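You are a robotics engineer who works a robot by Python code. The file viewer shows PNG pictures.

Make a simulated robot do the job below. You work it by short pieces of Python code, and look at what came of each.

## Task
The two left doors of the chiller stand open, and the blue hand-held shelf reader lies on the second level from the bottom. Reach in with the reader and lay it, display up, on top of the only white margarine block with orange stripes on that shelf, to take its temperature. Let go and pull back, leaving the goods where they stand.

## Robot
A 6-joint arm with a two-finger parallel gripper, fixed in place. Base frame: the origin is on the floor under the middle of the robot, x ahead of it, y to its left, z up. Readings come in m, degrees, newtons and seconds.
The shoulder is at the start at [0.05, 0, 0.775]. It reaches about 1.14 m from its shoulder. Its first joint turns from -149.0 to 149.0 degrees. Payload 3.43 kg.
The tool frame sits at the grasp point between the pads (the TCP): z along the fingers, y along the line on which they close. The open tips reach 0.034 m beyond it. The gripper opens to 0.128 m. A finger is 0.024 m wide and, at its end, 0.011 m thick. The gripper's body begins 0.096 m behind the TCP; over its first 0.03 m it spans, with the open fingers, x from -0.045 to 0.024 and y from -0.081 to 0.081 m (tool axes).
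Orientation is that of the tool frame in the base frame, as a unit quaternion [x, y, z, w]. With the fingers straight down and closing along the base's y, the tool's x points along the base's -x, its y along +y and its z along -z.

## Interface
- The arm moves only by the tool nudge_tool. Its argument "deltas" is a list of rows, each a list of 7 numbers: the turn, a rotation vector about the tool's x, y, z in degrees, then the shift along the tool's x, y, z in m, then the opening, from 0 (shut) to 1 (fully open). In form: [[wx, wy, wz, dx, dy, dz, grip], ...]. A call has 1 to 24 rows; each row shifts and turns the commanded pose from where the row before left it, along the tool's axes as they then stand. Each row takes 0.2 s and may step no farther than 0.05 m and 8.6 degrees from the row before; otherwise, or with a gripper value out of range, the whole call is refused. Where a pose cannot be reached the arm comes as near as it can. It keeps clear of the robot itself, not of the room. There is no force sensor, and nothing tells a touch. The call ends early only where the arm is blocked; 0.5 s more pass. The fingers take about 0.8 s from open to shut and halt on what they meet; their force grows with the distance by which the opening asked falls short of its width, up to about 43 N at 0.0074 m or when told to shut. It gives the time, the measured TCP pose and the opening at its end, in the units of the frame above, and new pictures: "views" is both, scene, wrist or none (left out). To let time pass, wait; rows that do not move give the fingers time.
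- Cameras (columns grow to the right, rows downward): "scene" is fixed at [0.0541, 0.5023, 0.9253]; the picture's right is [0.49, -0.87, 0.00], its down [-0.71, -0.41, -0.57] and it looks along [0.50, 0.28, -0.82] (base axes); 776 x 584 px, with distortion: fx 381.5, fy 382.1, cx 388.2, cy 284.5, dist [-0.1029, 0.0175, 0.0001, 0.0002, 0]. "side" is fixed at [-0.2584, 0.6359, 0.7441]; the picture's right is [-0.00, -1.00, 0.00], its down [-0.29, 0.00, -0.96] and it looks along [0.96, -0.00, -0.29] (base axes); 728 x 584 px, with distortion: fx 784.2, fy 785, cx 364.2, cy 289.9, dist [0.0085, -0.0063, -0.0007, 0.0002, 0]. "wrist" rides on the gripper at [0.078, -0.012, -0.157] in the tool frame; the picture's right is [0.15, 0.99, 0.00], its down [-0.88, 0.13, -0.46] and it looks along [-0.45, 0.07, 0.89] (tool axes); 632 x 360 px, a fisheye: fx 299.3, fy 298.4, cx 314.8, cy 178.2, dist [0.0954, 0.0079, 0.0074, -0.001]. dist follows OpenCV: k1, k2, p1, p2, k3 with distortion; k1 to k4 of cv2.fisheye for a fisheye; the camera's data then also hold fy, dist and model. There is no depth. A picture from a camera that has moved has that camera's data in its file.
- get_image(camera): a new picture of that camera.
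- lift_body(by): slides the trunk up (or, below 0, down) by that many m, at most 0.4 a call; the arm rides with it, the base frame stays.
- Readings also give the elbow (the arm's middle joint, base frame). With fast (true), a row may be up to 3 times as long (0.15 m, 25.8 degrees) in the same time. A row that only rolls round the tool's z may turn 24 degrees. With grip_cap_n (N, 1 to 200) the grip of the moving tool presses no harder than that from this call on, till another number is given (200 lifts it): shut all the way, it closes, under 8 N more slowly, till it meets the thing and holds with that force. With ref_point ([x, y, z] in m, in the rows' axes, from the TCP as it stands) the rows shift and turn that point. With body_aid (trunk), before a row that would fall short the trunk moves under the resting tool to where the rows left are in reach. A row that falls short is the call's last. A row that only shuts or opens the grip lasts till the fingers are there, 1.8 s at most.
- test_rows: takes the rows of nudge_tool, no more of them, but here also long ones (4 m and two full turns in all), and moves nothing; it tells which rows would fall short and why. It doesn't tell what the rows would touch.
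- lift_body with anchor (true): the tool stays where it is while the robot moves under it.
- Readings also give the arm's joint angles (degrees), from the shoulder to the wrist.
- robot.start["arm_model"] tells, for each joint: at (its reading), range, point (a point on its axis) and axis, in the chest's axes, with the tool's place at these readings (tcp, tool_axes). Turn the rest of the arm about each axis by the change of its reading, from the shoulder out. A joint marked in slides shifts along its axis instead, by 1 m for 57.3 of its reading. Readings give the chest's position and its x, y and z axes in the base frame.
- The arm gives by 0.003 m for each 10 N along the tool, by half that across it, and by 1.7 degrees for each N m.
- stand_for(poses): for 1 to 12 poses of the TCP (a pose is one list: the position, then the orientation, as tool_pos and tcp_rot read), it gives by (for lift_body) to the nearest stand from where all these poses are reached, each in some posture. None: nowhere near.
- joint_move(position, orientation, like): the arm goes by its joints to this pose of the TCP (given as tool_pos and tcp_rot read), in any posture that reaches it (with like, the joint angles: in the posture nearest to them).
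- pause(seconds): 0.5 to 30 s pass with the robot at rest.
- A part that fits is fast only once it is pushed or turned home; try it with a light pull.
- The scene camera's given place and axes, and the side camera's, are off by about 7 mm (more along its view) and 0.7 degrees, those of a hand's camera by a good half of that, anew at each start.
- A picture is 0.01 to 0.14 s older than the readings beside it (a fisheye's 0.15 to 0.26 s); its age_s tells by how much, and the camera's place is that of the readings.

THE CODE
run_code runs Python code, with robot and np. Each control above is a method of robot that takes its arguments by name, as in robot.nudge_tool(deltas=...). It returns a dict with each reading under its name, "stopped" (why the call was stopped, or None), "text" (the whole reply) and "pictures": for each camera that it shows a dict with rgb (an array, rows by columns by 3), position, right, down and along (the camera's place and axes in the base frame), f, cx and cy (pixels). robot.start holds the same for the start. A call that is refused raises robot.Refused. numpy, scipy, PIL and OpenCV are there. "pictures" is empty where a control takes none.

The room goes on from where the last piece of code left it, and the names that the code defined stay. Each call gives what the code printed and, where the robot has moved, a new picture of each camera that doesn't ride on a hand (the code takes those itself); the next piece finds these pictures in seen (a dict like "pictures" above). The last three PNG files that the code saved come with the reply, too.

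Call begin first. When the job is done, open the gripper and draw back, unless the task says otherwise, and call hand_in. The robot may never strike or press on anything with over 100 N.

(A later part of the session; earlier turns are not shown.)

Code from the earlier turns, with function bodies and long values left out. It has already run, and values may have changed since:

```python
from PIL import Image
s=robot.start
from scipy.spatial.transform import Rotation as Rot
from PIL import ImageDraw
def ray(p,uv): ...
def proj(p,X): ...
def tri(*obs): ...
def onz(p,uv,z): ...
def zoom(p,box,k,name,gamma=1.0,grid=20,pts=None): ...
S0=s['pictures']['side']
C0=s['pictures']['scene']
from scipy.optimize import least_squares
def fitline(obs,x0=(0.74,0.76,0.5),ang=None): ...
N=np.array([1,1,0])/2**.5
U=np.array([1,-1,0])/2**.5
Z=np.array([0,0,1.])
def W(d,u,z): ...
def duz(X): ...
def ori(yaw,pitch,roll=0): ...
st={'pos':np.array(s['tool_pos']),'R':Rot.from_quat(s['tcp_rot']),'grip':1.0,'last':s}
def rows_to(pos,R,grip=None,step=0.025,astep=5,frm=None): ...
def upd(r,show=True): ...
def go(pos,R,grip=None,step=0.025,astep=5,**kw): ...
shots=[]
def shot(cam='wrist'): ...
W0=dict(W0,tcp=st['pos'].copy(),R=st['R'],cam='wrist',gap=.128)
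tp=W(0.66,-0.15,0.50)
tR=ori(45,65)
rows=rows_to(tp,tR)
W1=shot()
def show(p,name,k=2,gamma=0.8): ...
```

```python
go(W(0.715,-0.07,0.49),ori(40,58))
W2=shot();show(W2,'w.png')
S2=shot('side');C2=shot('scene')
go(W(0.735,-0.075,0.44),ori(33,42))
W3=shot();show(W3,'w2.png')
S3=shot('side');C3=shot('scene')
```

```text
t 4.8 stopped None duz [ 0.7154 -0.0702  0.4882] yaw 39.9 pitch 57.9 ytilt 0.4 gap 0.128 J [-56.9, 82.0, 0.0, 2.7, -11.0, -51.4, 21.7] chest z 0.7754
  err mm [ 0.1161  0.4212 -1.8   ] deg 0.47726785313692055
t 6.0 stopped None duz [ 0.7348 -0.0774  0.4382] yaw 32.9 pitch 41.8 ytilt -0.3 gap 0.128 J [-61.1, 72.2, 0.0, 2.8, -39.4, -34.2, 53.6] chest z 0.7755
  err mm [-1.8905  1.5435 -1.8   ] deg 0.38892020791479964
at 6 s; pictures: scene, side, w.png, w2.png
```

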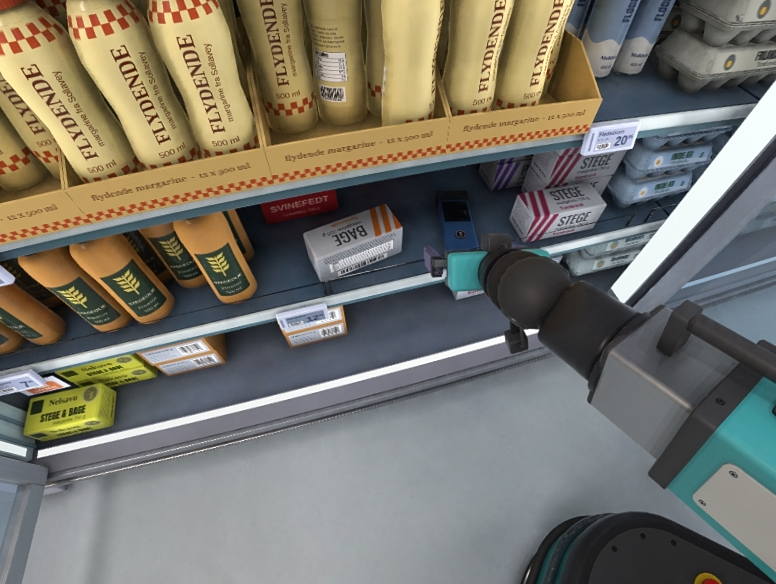

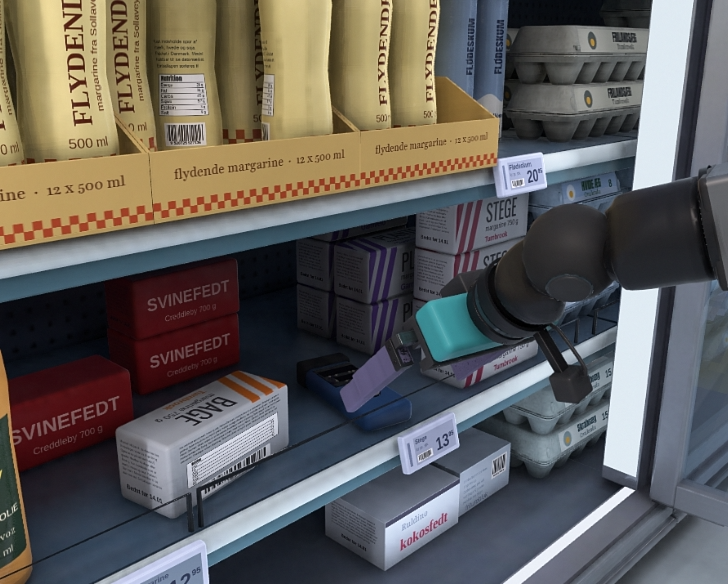

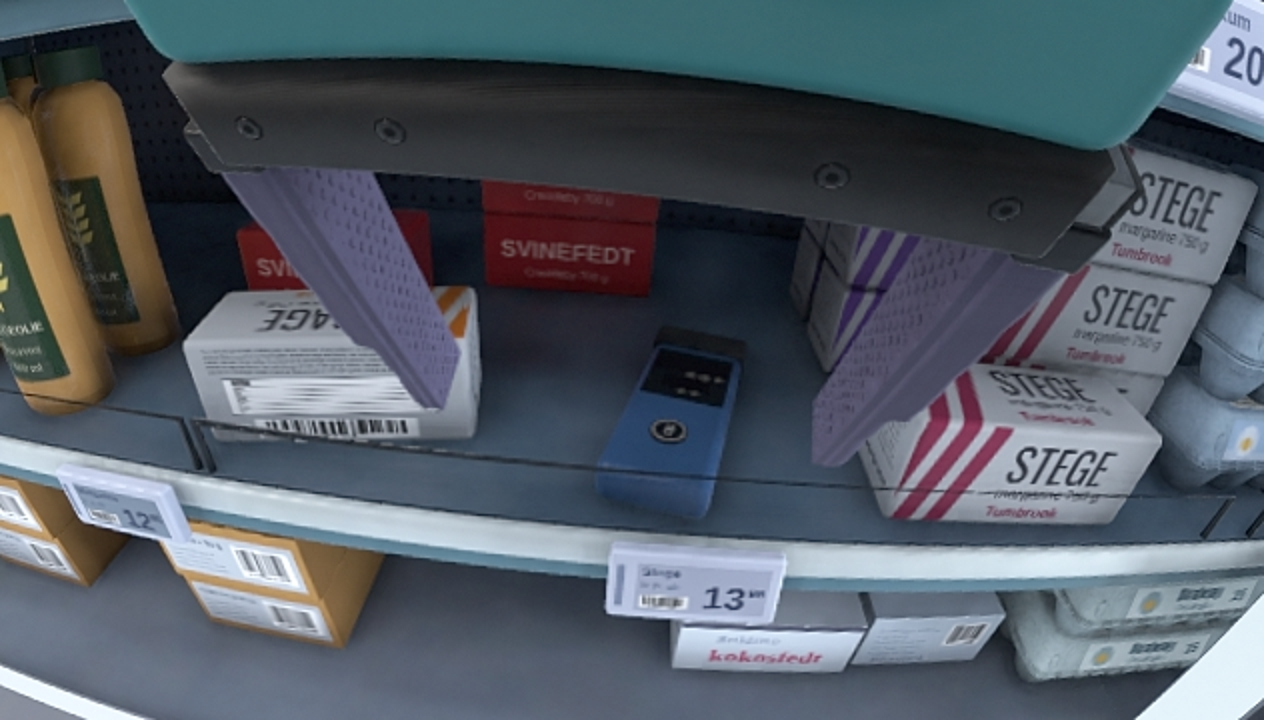

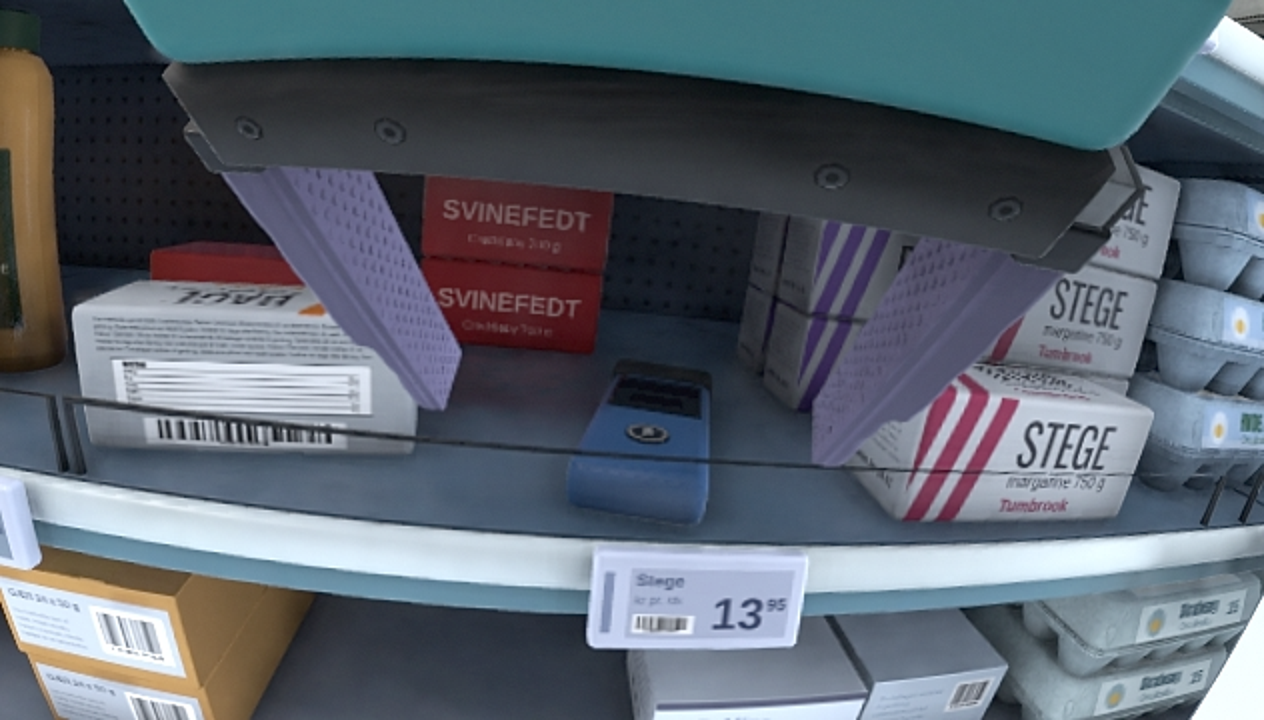

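```python
def zr(p,box,k,name,gamma=0.7,pts=None,lines=None):
    # box in 180-rotated picture coordinates (1x)
    x0,y0,x1,y1=box
    a=p['rgb'][::-1,::-1] if p['model']=='fisheye' else p['rgb']
    H,Wd=a.shape[:2]
    a=((a[y0:y1,x0:x1]/255.)**gamma*255).astype(np.uint8)
    im=Image.fromarray(a).resize(((x1-x0)*k,(y1-y0)*k),Image.BICUBIC);d=ImageDraw.Draw(im)
    def f(X):
        uv=proj(p,X)
        if p['model']=='fisheye': uv=np.array([Wd-1,H-1])-uv
        return (uv-[x0,y0]+.5)*k
    if pts is not None:
        for X,Y in f(pts): d.ellipse([X-3,Y-3,X+3,Y+3],outline='red')
    if lines is not None:
        for A,B in lines:
            q=f(np.linspace(A,B,8));d.line([tuple(v) for v in q],fill='lime')
    im.save(name)
    def inv(X,Y):
        uv=np.array([X,Y])/k-.5+[x0,y0]
        if p['model']=='fisheye': uv=np.array([Wd-1,H-1])-uv
        return (p,tuple(uv))
    return inv
i1=zr(W1,(170,90,570,340),4,'a.png')
i2=zr(W2,(70,100,470,350),4,'b.png')
i3=zr(W3,(10,100,470,340),3,'c.png')
```

```text
at 6 s; pictures: a.png, b.png, c.png
```

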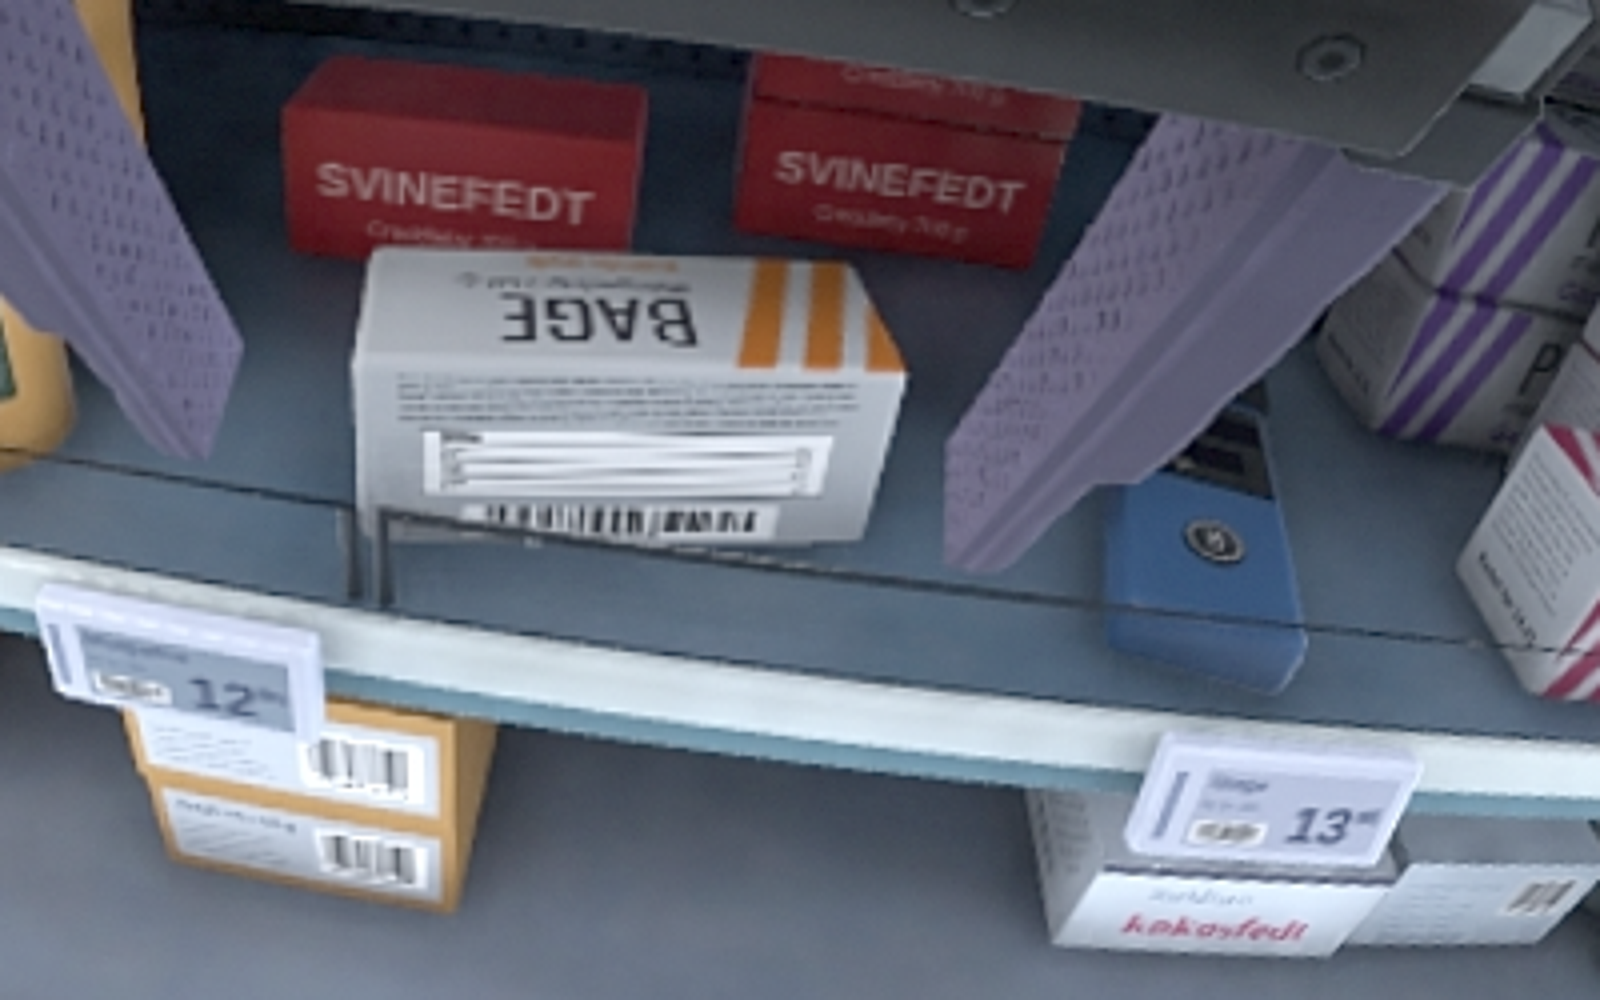

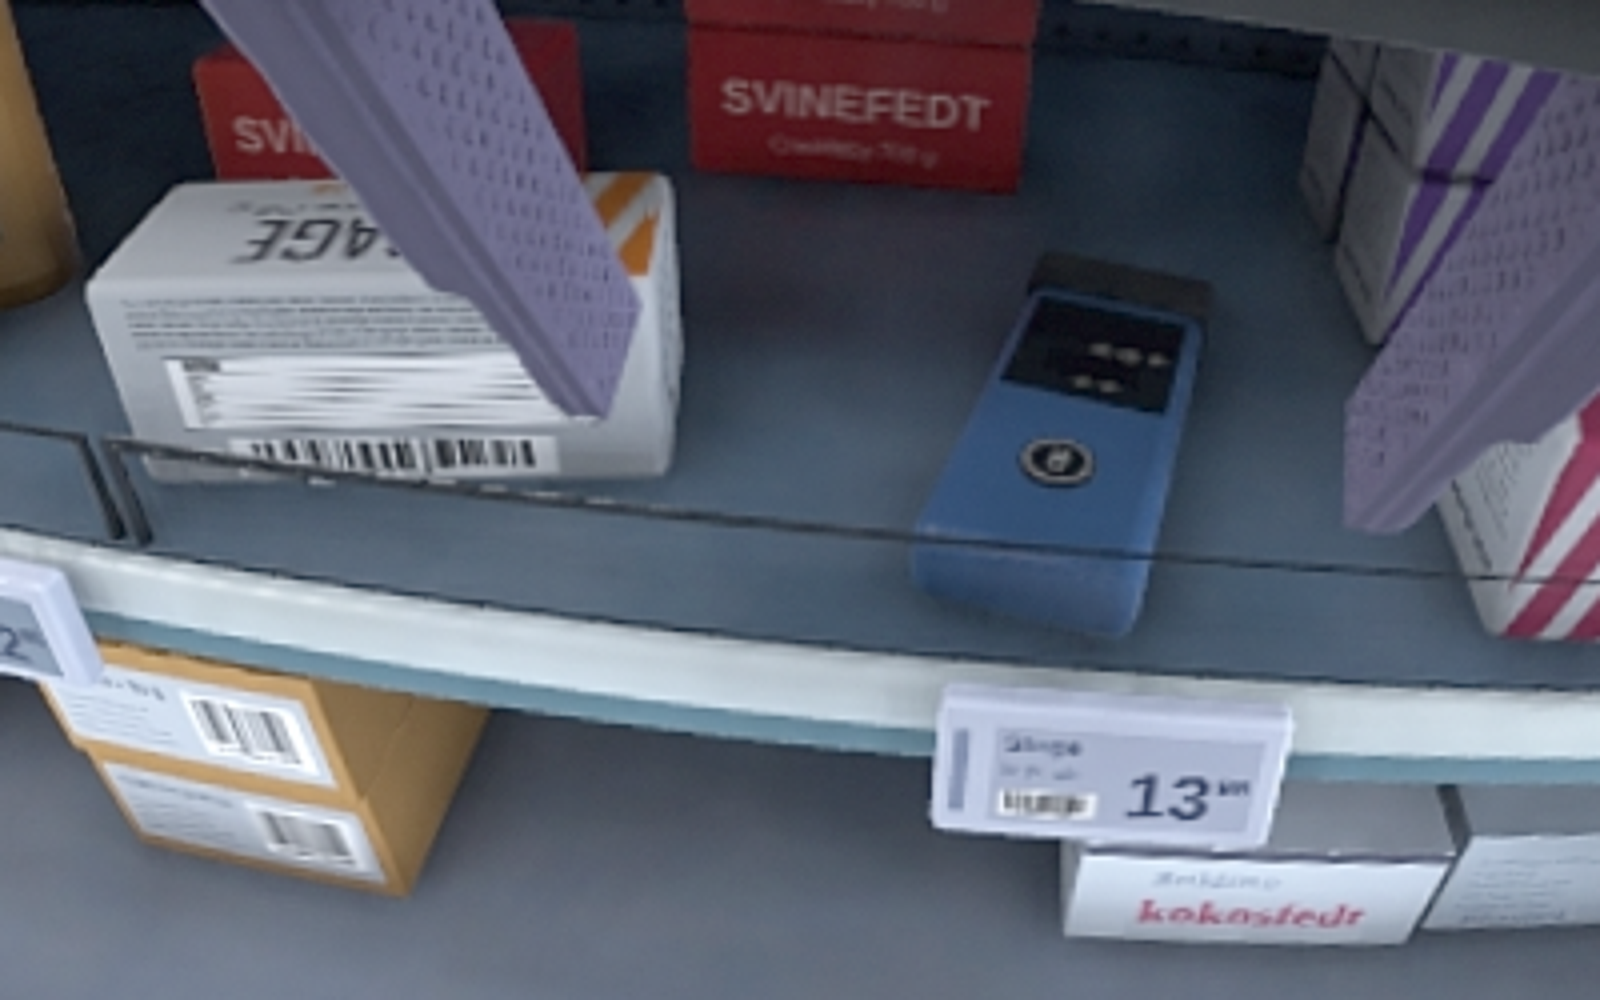

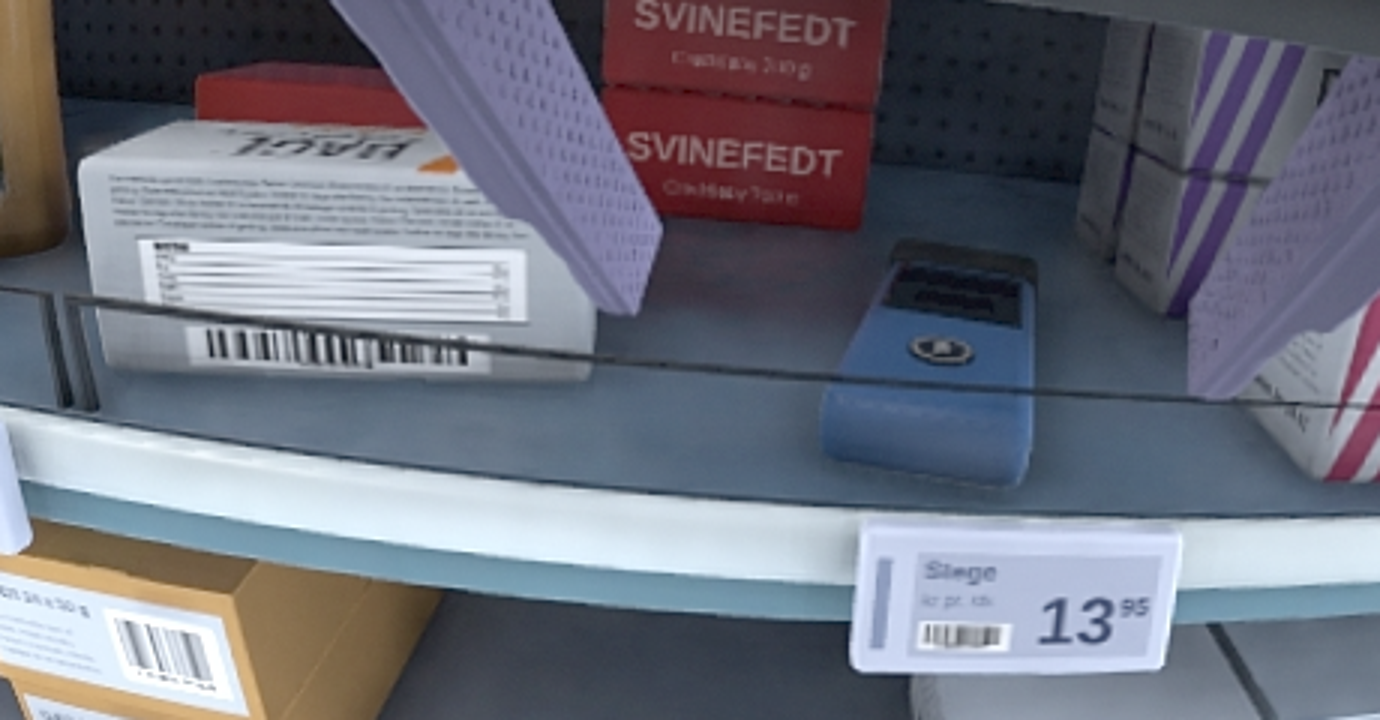

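```python
iS=zr(S0,(0,250,560,584),3,'a.png')
iC=zr(C3,(250,160,630,360),4,'b.png')
iS3=zr(S3,(280,260,620,480),4,'c.png')
```

```text
at 6 s; pictures: a.png, b.png, c.png
```

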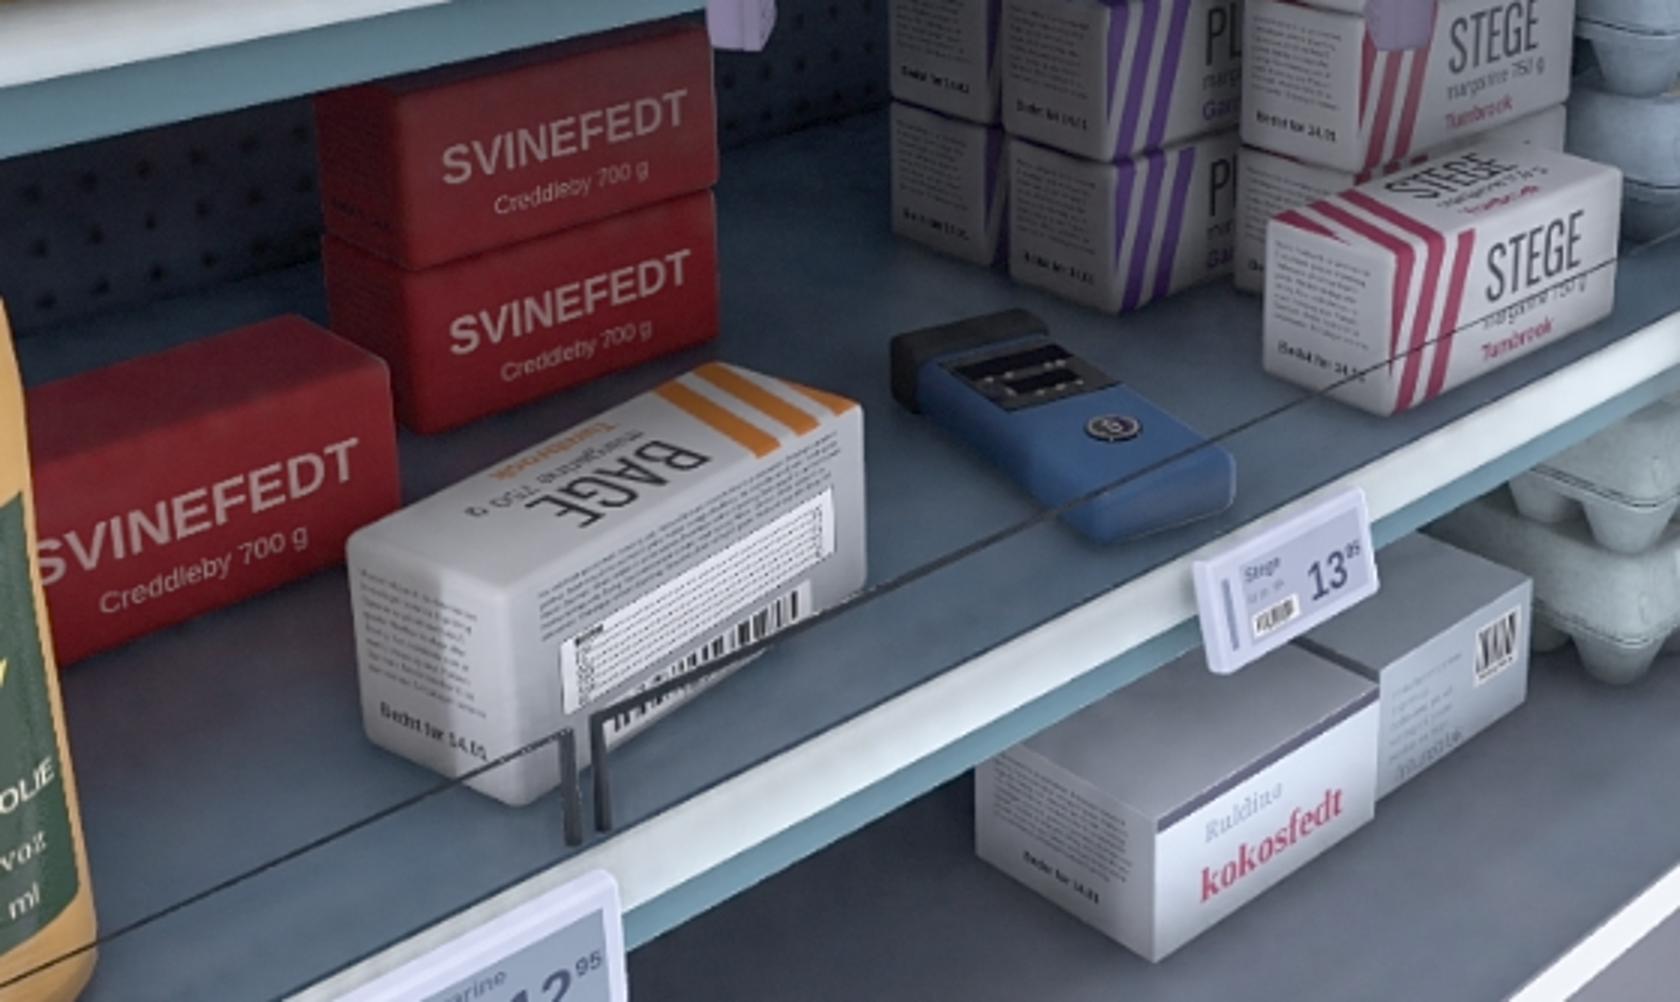

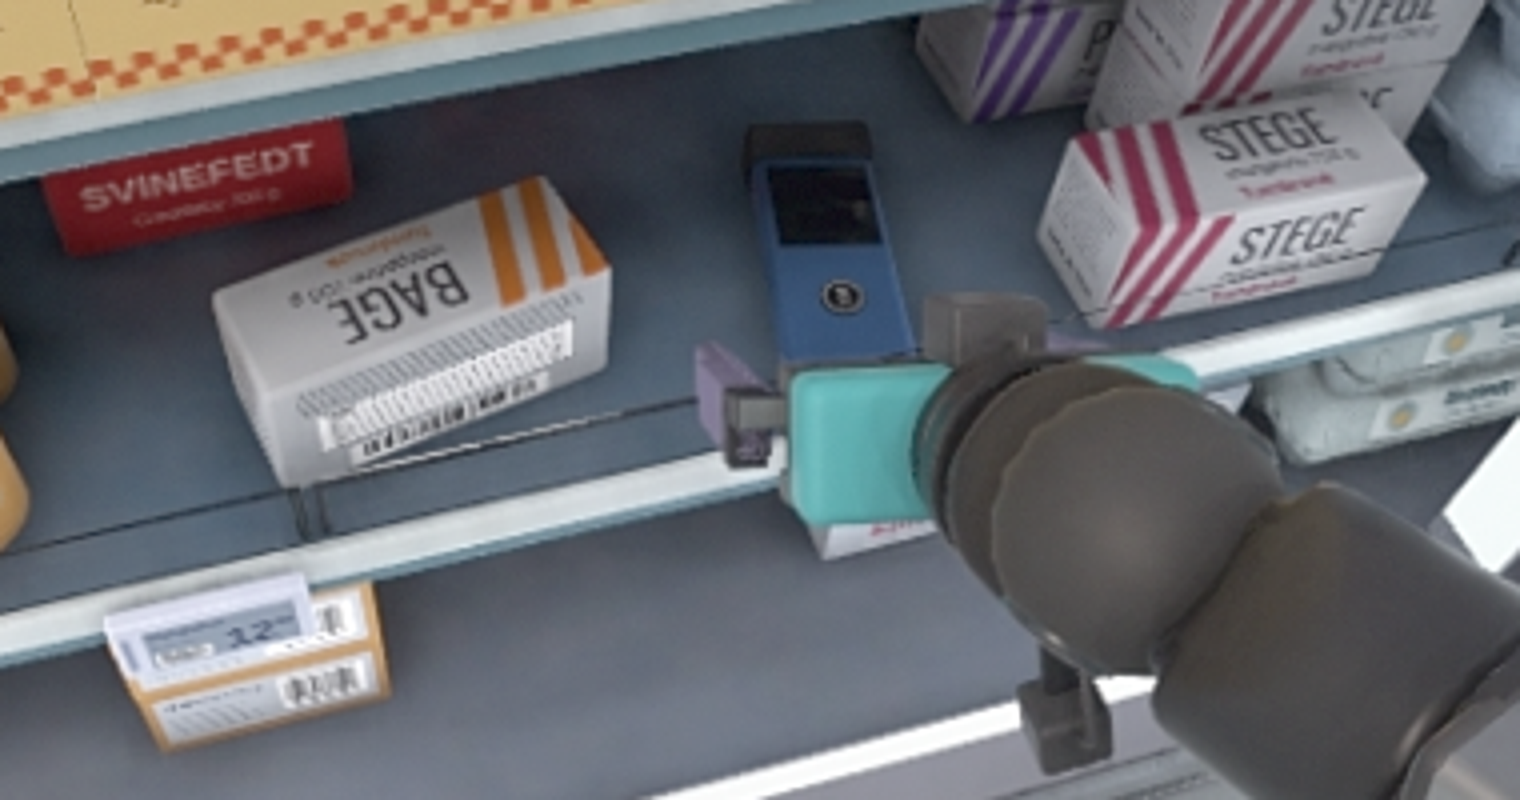

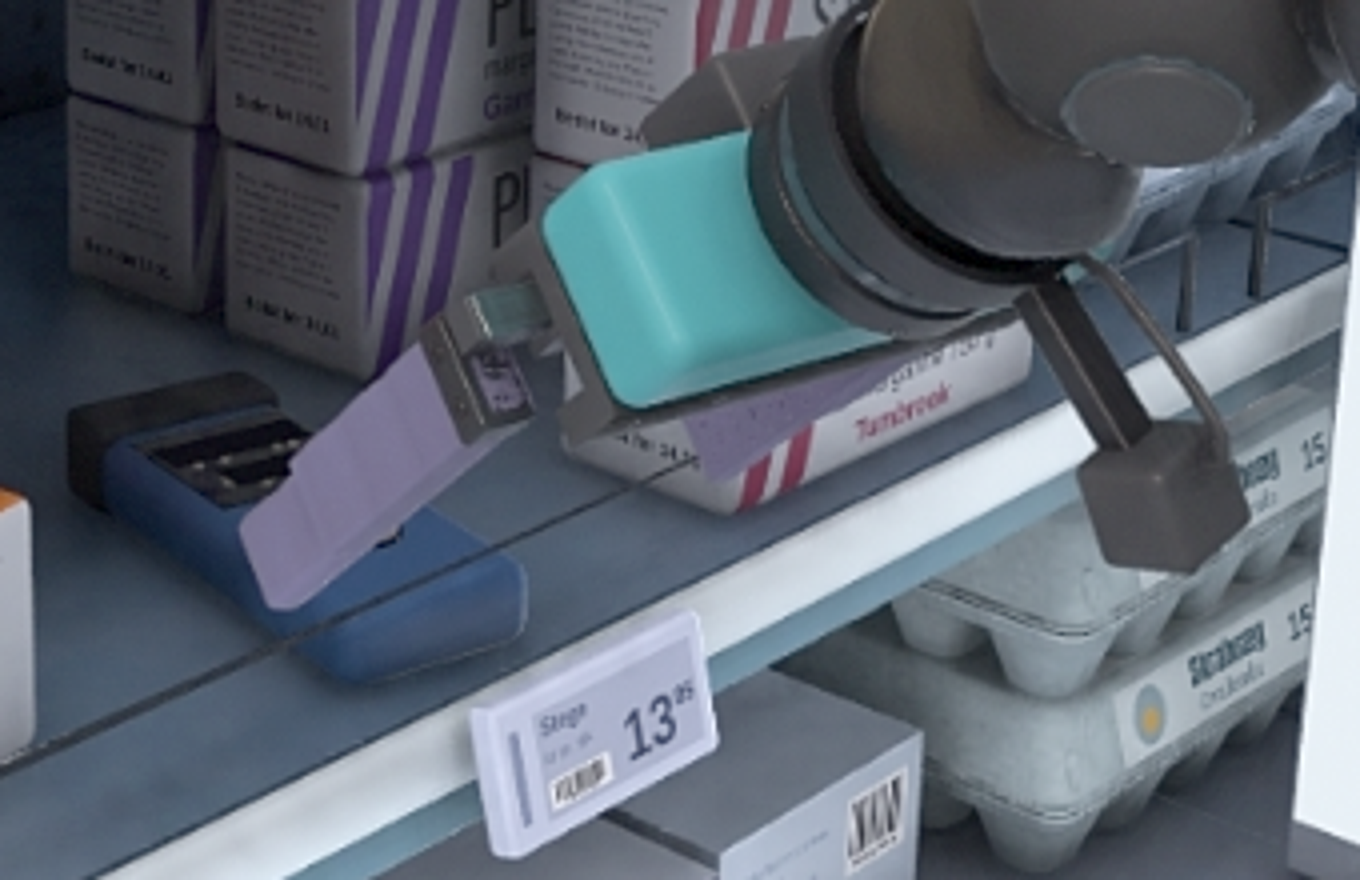

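```python
OB={
'button':[iS(1113,427),iC(843,296),i1(1215,540),i2(1057,462),i3(941,350)],
'dNL':[iS(1003,412),iC(778,245),i2(1000,377),i3(883,304)],
'dNR':[iS(1120,384),iC(881,243),i1(1274,498),i2(1165,414),i3(1021,328)],
'dFL':[iS(951,367),iC(767,166),i2(1041,294),i3(903,264)],
'dFR':[iS(1057,343),iC(864,167),i2(1187,321),i3(1020,283)],
'lTL':[iS(560,641),iC(318,420),i1(424,431),i2(165,356),i3(137,239)],
'lTR':[iS(829,487),iC(572,319),i1(833,437),i3(526,250)],
'lBL':[iS(566,714),iC(325,451),i1(425,493),i2(188,428)],
'lBR':[iS(834,549),iC(572,356),i1(820,496),i3(526,321)],
'stripe':[iS(757,457),iC(502,308),i1(737,366),(W0,(359,233))],
'postR':[iS(604,829),iC(326,535),i1(386,605),i2(143,543),i3(91,410),(W0,(385.5,162))],
'postL':[iS(573,844),iC(307,540),i1(355,598),i2(119,539),i3(66,406),(W0,(390,159))],
'postRtop':[iS(597,715),i1(383,509),i2(110,440),i3(70,298),(W0,(390.5,172.5))],
'tagbc':[iS(1276,616),i1(1227,833),i2(1047,803),i3(964,636),(W0,(258.5,219.5)),(C0,(473.5,281))],
'kokL':[iS(1154,963),iC(826,559),i1(1054,944),i2(1064,935),(W0,(283.5,201.5))],
'kokR':[iS(1374,817),i1(1331,956),i2(1407,944)],
'yeast':[iC(390,697),i1(455,911),i2(408,895),(W0,(367.5,138))],
'redBR':[iS(718,335),i1(1030,268),i2(1018,193),i3(860,230)],
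'redT':[iS(690,253),i1(1026,183),i2(990,97),i3(842,150)],
'red1T':[iS(358,440),iC(313,143),i1(594,193)],
'stegeB':[iS(1390,418),iC(1100,328),i1(1540,695),i2(1497,637),i3(1322,481)],
}
S0=dict(S0,tcp=W0['tcp'],R=W0['R'],cam='side');C0=dict(C0,tcp=W0['tcp'],R=W0['R'],cam='scene')
def camname(p): return 'wrist' if p['model']=='fisheye' else ('side' if p['f']>700 else 'scene')
TO=[((-.012,.064,.034),i1(243,345)),((.012,.064,.034),i1(207,459)),((-.012,-.064,.034),i1(947,443)),((.012,-.064,.034),i1(948,565)),
    ((-.012,.075,.034),iS3(238,525)),((.012,.075,.034),iS3(278,613)),
    ((.012,.075,.034),(S0,(236.5,265.5))),((.012,-.075,.034),(S0,(475,265.5))),((.012,-.064,.034),(S0,(457,266)))]
for X,(p,uv) in TO: print(X,np.array(uv),proj(p,p['tcp']+p['R'].apply(X))[0])
def adj(p,c,extra=None):
    q=dict(p);M=np.array([p['right'],p['down'],p['along']]).T
    q['position']=p['position']+M@c[:3];M2=M@Rot.from_rotvec(c[3:6]).as_matrix()
    if extra is not None:
        q['position']=q['position']+extra[:3];M2=Rot.from_rotvec(extra[3:]).as_matrix()@M2
    q['right'],q['down'],q['along']=M2.T;return q
names=list(OB);CI={'side':0,'scene':1,'wrist':2}
def bundle(OB,TO):
    names=list(OB)
    ws=[]
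    for o in OB.values():
        for p,uv in o:
            if camname(p)=='wrist' and id(p) not in ws: ws.append(id(p))
    X0=np.array([tri(*OB[k])[0] for k in names])
    def res(x):
        c=x[:18].reshape(3,6);e=x[18:18+6*len(ws)].reshape(-1,6);X=x[18+6*len(ws):].reshape(-1,3);r=[]
        cache={}
        for i,k in enumerate(names):
            for p,uv in OB[k]:
                if id(p) not in cache: cache[id(p)]=adj(p,c[CI[camname(p)]],e[ws.index(id(p))] if id(p) in ws else None)
                r+=list((proj(cache[id(p)],X[i])[0]-uv)/0.5)
        for Xt,(p,uv) in TO:
            r+=list((proj(adj(p,c[CI[camname(p)]]),p['tcp']+p['R'].apply(Xt))[0]-uv)/2.0)
        for j,sc in enumerate([1,1,.6]):
            r+=list(c[j,:3]/(np.array([.004,.004,.007])*sc))+list(c[j,3:]/(np.radians(.5)*sc))
        r+=list((e[:,:3]/.0007).ravel())+list((e[:,3:]/np.radians(.12)).ravel())
        return np.array(r)
    r=least_squares(res,np.r_[np.zeros(18+6*len(ws)),X0.ravel()],loss='soft_l1',x_scale=0.01)
    c=r.x[:18].reshape(3,6);X=r.x[18+6*len(ws):].reshape(-1,3)
    cov=np.linalg.inv(r.jac.T@r.jac);sd=np.sqrt(np.diag(cov))[18+6*len(ws):].reshape(-1,3)
    print('rms',np.sqrt(np.mean(r.fun**2)));print(c[:,:3]*1000,np.degrees(c[:,3:]))
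    for k,x,e in zip(names,X,sd): print(k,duz(x),e)
    return c,dict(zip(names,X))
CAL,PT=bundle(OB,TO)
def A(p): return adj(p,CAL[CI[camname(p)]])
for X,(p,uv) in TO: print(X,np.array(uv),proj(A(p),p['tcp']+p['R'].apply(X))[0])
```

```text
(-0.012, 0.064, 0.034) [400.75 183.25] [399.1867 183.3816]
(0.012, 0.064, 0.034) [409.75 154.75] [408.1761 153.5222]
(-0.012, -0.064, 0.034) [224.75 158.75] [223.0741 159.876 ]
(0.012, -0.064, 0.034) [224.5  128.25] [223.7652 127.71  ]
(-0.012, 0.075, 0.034) [339.   390.75] [341.0571 391.4187]
(0.012, 0.075, 0.034) [349.   412.75] [349.9103 413.948 ]
(0.012, 0.075, 0.034) [236.5 265.5] [241.7534 265.9462]
(0.012, -0.075, 0.034) [475.  265.5] [481.7862 265.6422]
(0.012, -0.064, 0.034) [457 266] [464.1987 265.6692]
rms 0.8336212311792063
[[ 4.9464  1.3854 -3.7042]
 [ 3.5077  2.4856  8.3377]
 [-0.9714 -0.0016 -0.2057]] [[ 0.1519 -0.1645  0.0967]
 [ 0.0069  0.0555  0.3228]
 [ 0.0463  0.1408 -0.0884]]
button [ 0.8317 -0.0489  0.3777] [0.0019 0.0012 0.0015]
dNL [ 0.8739 -0.0657  0.3765] [0.0022 0.0014 0.0016]
dNR [ 0.8604 -0.016   0.3768] [0.0023 0.0014 0.0016]
dFL [ 0.9196 -0.0537  0.3791] [0.003  0.0022 0.0019]
dFR [ 0.9094 -0.005   0.3783] [0.0032 0.002  0.0019]
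lTL [ 0.8095 -0.304   0.3981] [0.0014 0.0012 0.0015]
lTR [ 0.8346 -0.1825  0.3981] [0.0015 0.0012 0.0014]
lBL [ 0.8098 -0.3037  0.3738] [0.0014 0.0013 0.0016]
lBR [ 0.8333 -0.1823  0.375 ] [0.0015 0.0012 0.0015]
stripe [ 0.8295 -0.2155  0.4216] [0.0016 0.0011 0.0014]
postR [ 0.783  -0.3102  0.3502] [0.0014 0.0012 0.0016]
postL [ 0.7836 -0.3201  0.3498] [0.0014 0.0012 0.0016]
postRtop [ 0.7837 -0.3096  0.387 ] [0.0014 0.0012 0.0015]
tagbc [ 0.7524 -0.0463  0.3283] [0.0019 0.0012 0.0016]
kokL [ 0.8379 -0.0177  0.1226] [0.0027 0.0017 0.003 ]
kokR [0.8395 0.1317 0.1221] [0.0042 0.0019 0.0038]
yeast [ 0.8181 -0.2955  0.1215] [0.0019 0.0021 0.0037]
redBR [ 1.0625 -0.0628  0.3537] [0.0031 0.0022 0.0022]
redT [ 1.0577 -0.0785  0.3993] [0.003  0.0021 0.002 ]
red1T [ 0.9833 -0.2747  0.398 ] [0.0023 0.002  0.002 ]
stegeB [0.7989 0.0798 0.3517] [0.003  0.0014 0.002 ]
(-0.012, 0.064, 0.034) [400.75 183.25] [399.624  183.7419]
(0.012, 0.064, 0.034) [409.75 154.75] [408.6897 153.9558]
(-0.012, -0.064, 0.034) [224.75 158.75] [223.7521 159.9735]
(0.012, -0.064, 0.034) [224.5  128.25] [224.5711 127.8088]
(-0.012, 0.075, 0.034) [339.   390.75] [338.5865 391.6841]
(0.012, 0.075, 0.034) [349.   412.75] [347.3868 414.0901]
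(0.012, 0.075, 0.034) [236.5 265.5] [237.0913 266.2323]
(0.012, -0.075, 0.034) [475.  265.5] [475.2954 265.5123]
(0.012, -0.064, 0.034) [457 266] [457.8286 265.5698]
at 6 s; pictures: none, as the robot has not moved
```

```python
def T(*o): 
    X,e=tri(*[(A(p),uv) for p,uv in o]);return duz(X),e
def OZ(o,z): return duz(onz(A(o[0]),o[1],z))
print('blk TFR',T(iS(862,404),iC(610,268),i1(905,373)))
print('blk TFL',T(iS(505,590),iC(268,392),i1(354,356),i2(85,290),i3(80,162)))
print('blk TBL',T(iS(345,535),iC(211,290),i1(372,249),i2(175,185),i3(180,122)))
print('blk TBR',T(iS(722,361),iC(543,175),i1(850,261),i2(667,173)))
print('red1 TFR',T(iS(388,365),i1(645,135)))
print('red1 TBR',T(iS(300,314),i1(647,88),i2(577,22)))
print('red1 TFL',T(i1(283,105),i2(194,62),i3(196,78)))
print('red1 BFR',OZ(iC(353,200),.351),'BFL',OZ(iC(68,256),.351))
print('head TL',T(iS(893,338),iC(747,125),i2(1043,254),i3(895,241)))
print('head TR',T(iS(1025,309),iC(866,122),i2(1214,283),i3(1038,258)))
print('near BR',T(iS(1230,508),i1(1278,695),i2(1128,638),i3(1020,488)))
print('near BL',T(iS(1100,544),i1(1112,645),i2(918,590),i3(826,456)))
print('bottle',OZ((C0,(239,302.5)),.351),OZ((C0,(256,288)),.351))
def boxl(c,yaw,L,Wd,z0,z1):
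    a=np.radians(yaw);e=np.array([np.cos(a),np.sin(a),0]);f=np.array([-np.sin(a),np.cos(a),0]);c=np.array([c[0],c[1],0])
    q=[c+e*L/2*i+f*Wd/2*j for i,j in[(-1,-1),(1,-1),(1,1),(-1,1)]];ls=[]
    for i in range(4):
        ls+=[(q[i]+Z*z0,q[(i+1)%4]+Z*z0),(q[i]+Z*z1,q[(i+1)%4]+Z*z1),(q[i]+Z*z0,q[i]+Z*z1)]
    return ls
RC=W(0.875,-0.0385,0);RY=32
ls=boxl(RC,RY,0.155,0.062,0.351,0.378)
zr(A(S0),(270,330,440,450),8,'a.png',lines=ls);zr(A(C3),(410,170,510,270),9,'b.png',lines=ls);zr(A(W2),(270,140,400,280),7,'c.png',lines=ls)
```

```text
blk TFR (array([ 0.8381, -0.1651,  0.4218]), [0.0006, 0.0014, 0.0017])
blk TFL (array([ 0.8082, -0.3223,  0.4223]), [0.0008, 0.0021, 0.0035, 0.0027, 0.0017])
blk TBL (array([ 0.8742, -0.3364,  0.4222]), [0.0009, 0.0005, 0.0041, 0.002, 0.003])
blk TBR (array([ 0.9057, -0.1757,  0.4212]), [0.0023, 0.0007, 0.004, 0.003])
red1 TFR (array([ 0.9863, -0.2594,  0.423 ]), [0.002, 0.002])
red1 TBR (array([ 1.055 , -0.2594,  0.4216]), [0.002, 0.0048, 0.0036])
red1 TFL (array([ 0.9892, -0.4111,  0.4224]), [0.0036, 0.0035, 0.0032])
red1 BFR [ 0.9866 -0.2582  0.351 ] BFL [ 0.9886 -0.4081  0.351 ]
head TL (array([ 0.9551, -0.0521,  0.3799]), [0.0003, 0.0006, 0.0036, 0.0031])
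head TR (array([0.9409, 0.0096, 0.3806]), [0.0009, 0.0014, 0.0031, 0.0025])
near BR (array([ 0.7939, -0.026 ,  0.3495]), [0.001, 0.0024, 0.0029, 0.0025])
near BL (array([ 0.8053, -0.0833,  0.3514]), [0.0006, 0.0014, 0.0032, 0.0025])
bottle [ 0.808  -0.4737  0.351 ] [ 0.8312 -0.4413  0.351 ]
at 6 s; pictures: a.png, b.png, c.png
```

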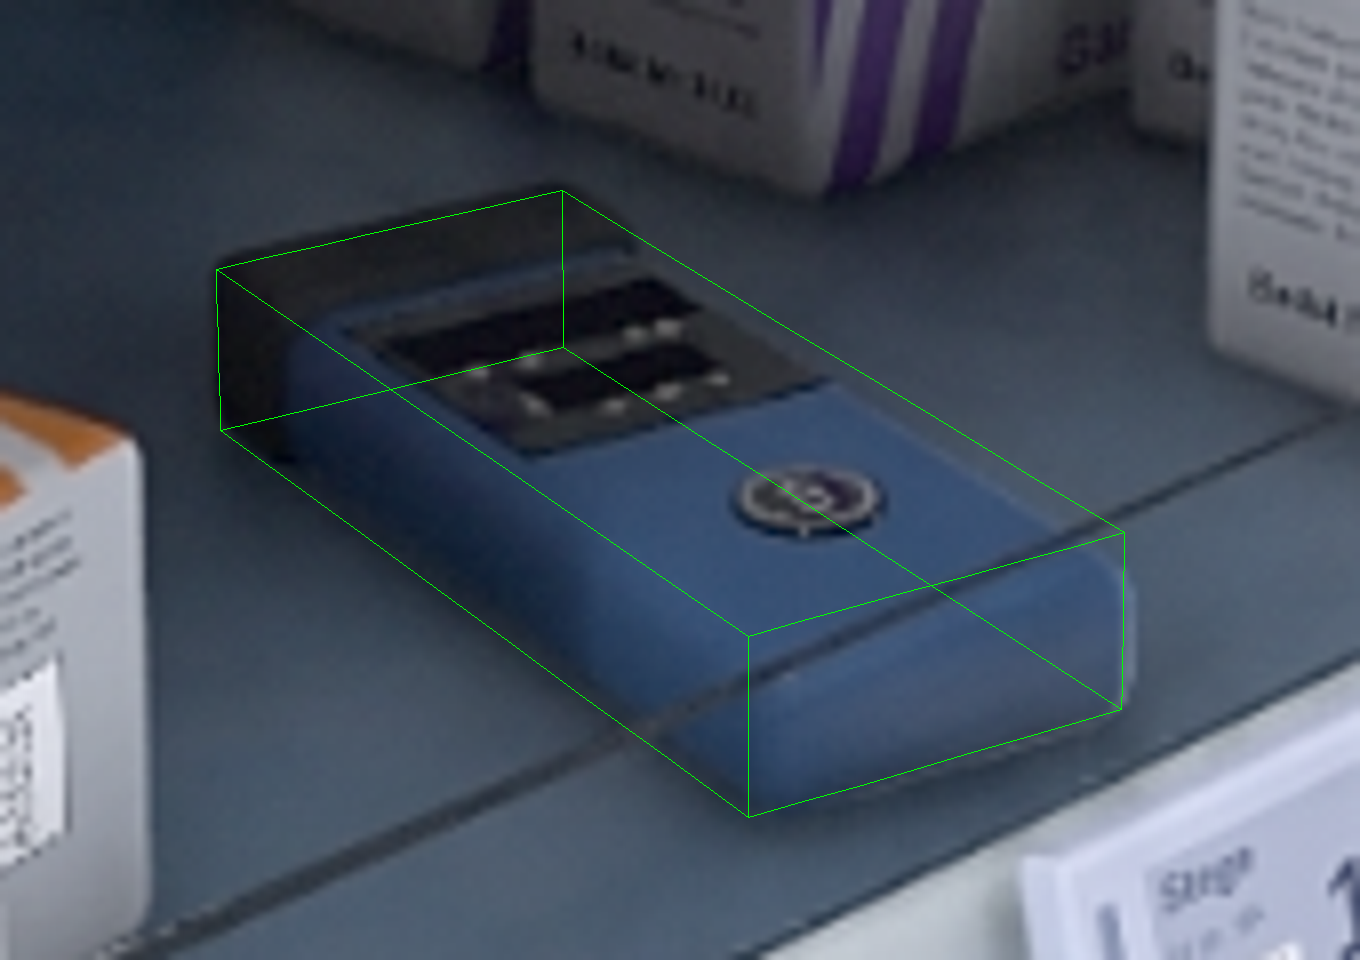

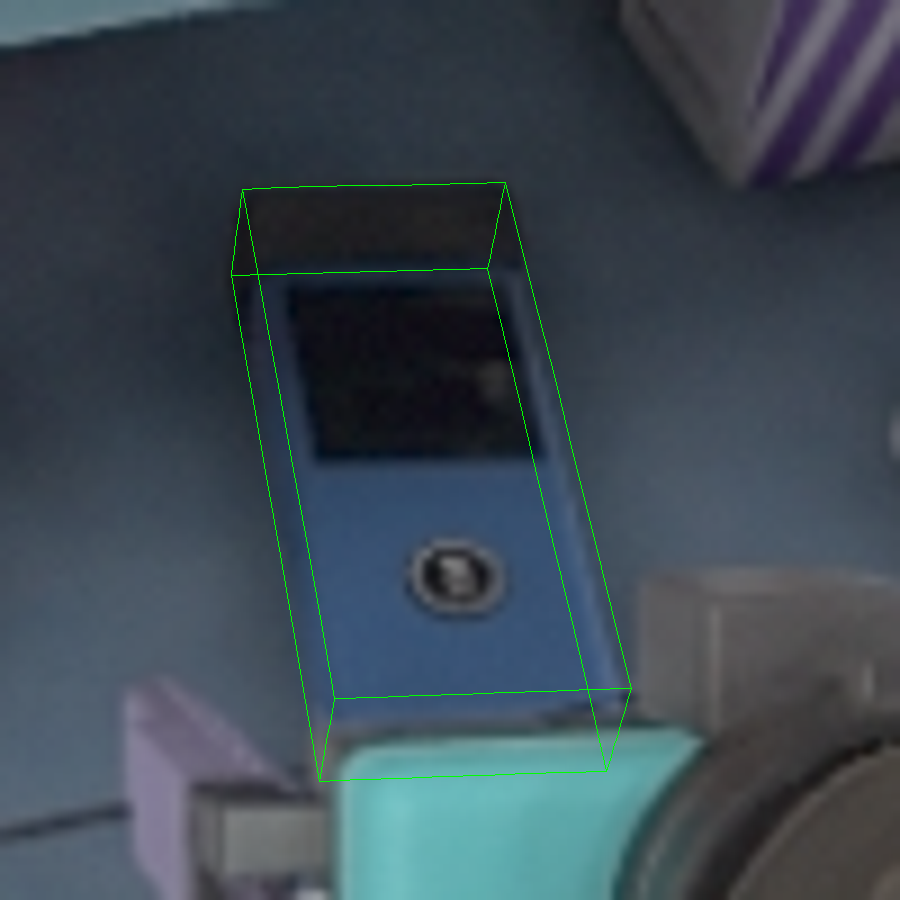

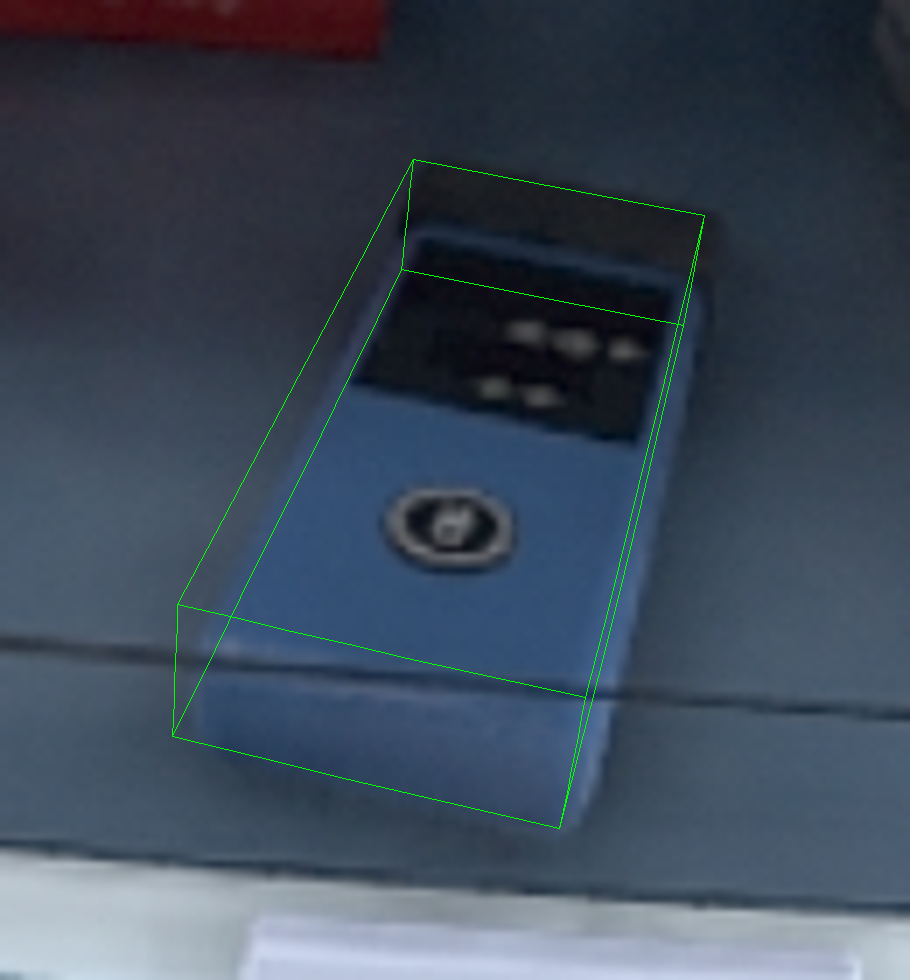

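```python
RC=W(0.874,-0.038,0);RY=32.5;PIT=28
e=np.array([np.cos(np.radians(RY)),np.sin(np.radians(RY)),0])
G=RC-0.016*e+Z*0.3815;GR=ori(RY,PIT)
print(duz(G))
p1=G-0.07*e+Z*0.052;p2=G+Z*0.035
rows=rows_to(p1,GR)+rows_to(p2,GR,frm=(p1,GR))+rows_to(G,GR,frm=(p2,GR))
print(robot.test_rows(deltas=rows)['text'])
go(p1,GR,grip=0.8,step=0.015,astep=3)
go(p2,GR,step=0.012)
W4=shot();S4=shot('side');C4=shot('scene')
ls=boxl(RC,RY,0.158,0.062,0.351,0.377)
zr(A(W4),(100,60,560,300),3,'a.png',lines=ls);zr(A(S4),(260,240,600,480),4,'b.png')
```

```text
[ 0.8584 -0.0415  0.3815]
every row is in reach
t 7.4 stopped None duz [ 0.7902 -0.0558  0.4338] yaw 32.5 pitch 28.4 ytilt 0.3 gap 0.102 J [-59.1, 68.1, 0.0, 4.8, -69.5, -24.8, 81.2] chest z 0.7755
  err mm [ 0.6904 -0.4736  0.3   ] deg 0.4835345986955077
t 9.0 stopped None duz [ 0.8596 -0.0398  0.4185] yaw 32.6 pitch 27.8 ytilt 0.0 gap 0.102 J [-56.2, 68.8, 0.0, 8.5, -68.2, -22.5, 78.3] chest z 0.7754
  err mm [ 2.053  -0.2846  2.    ] deg 0.2285982947414581
at 9 s; pictures: scene, side, a.png, b.png
```

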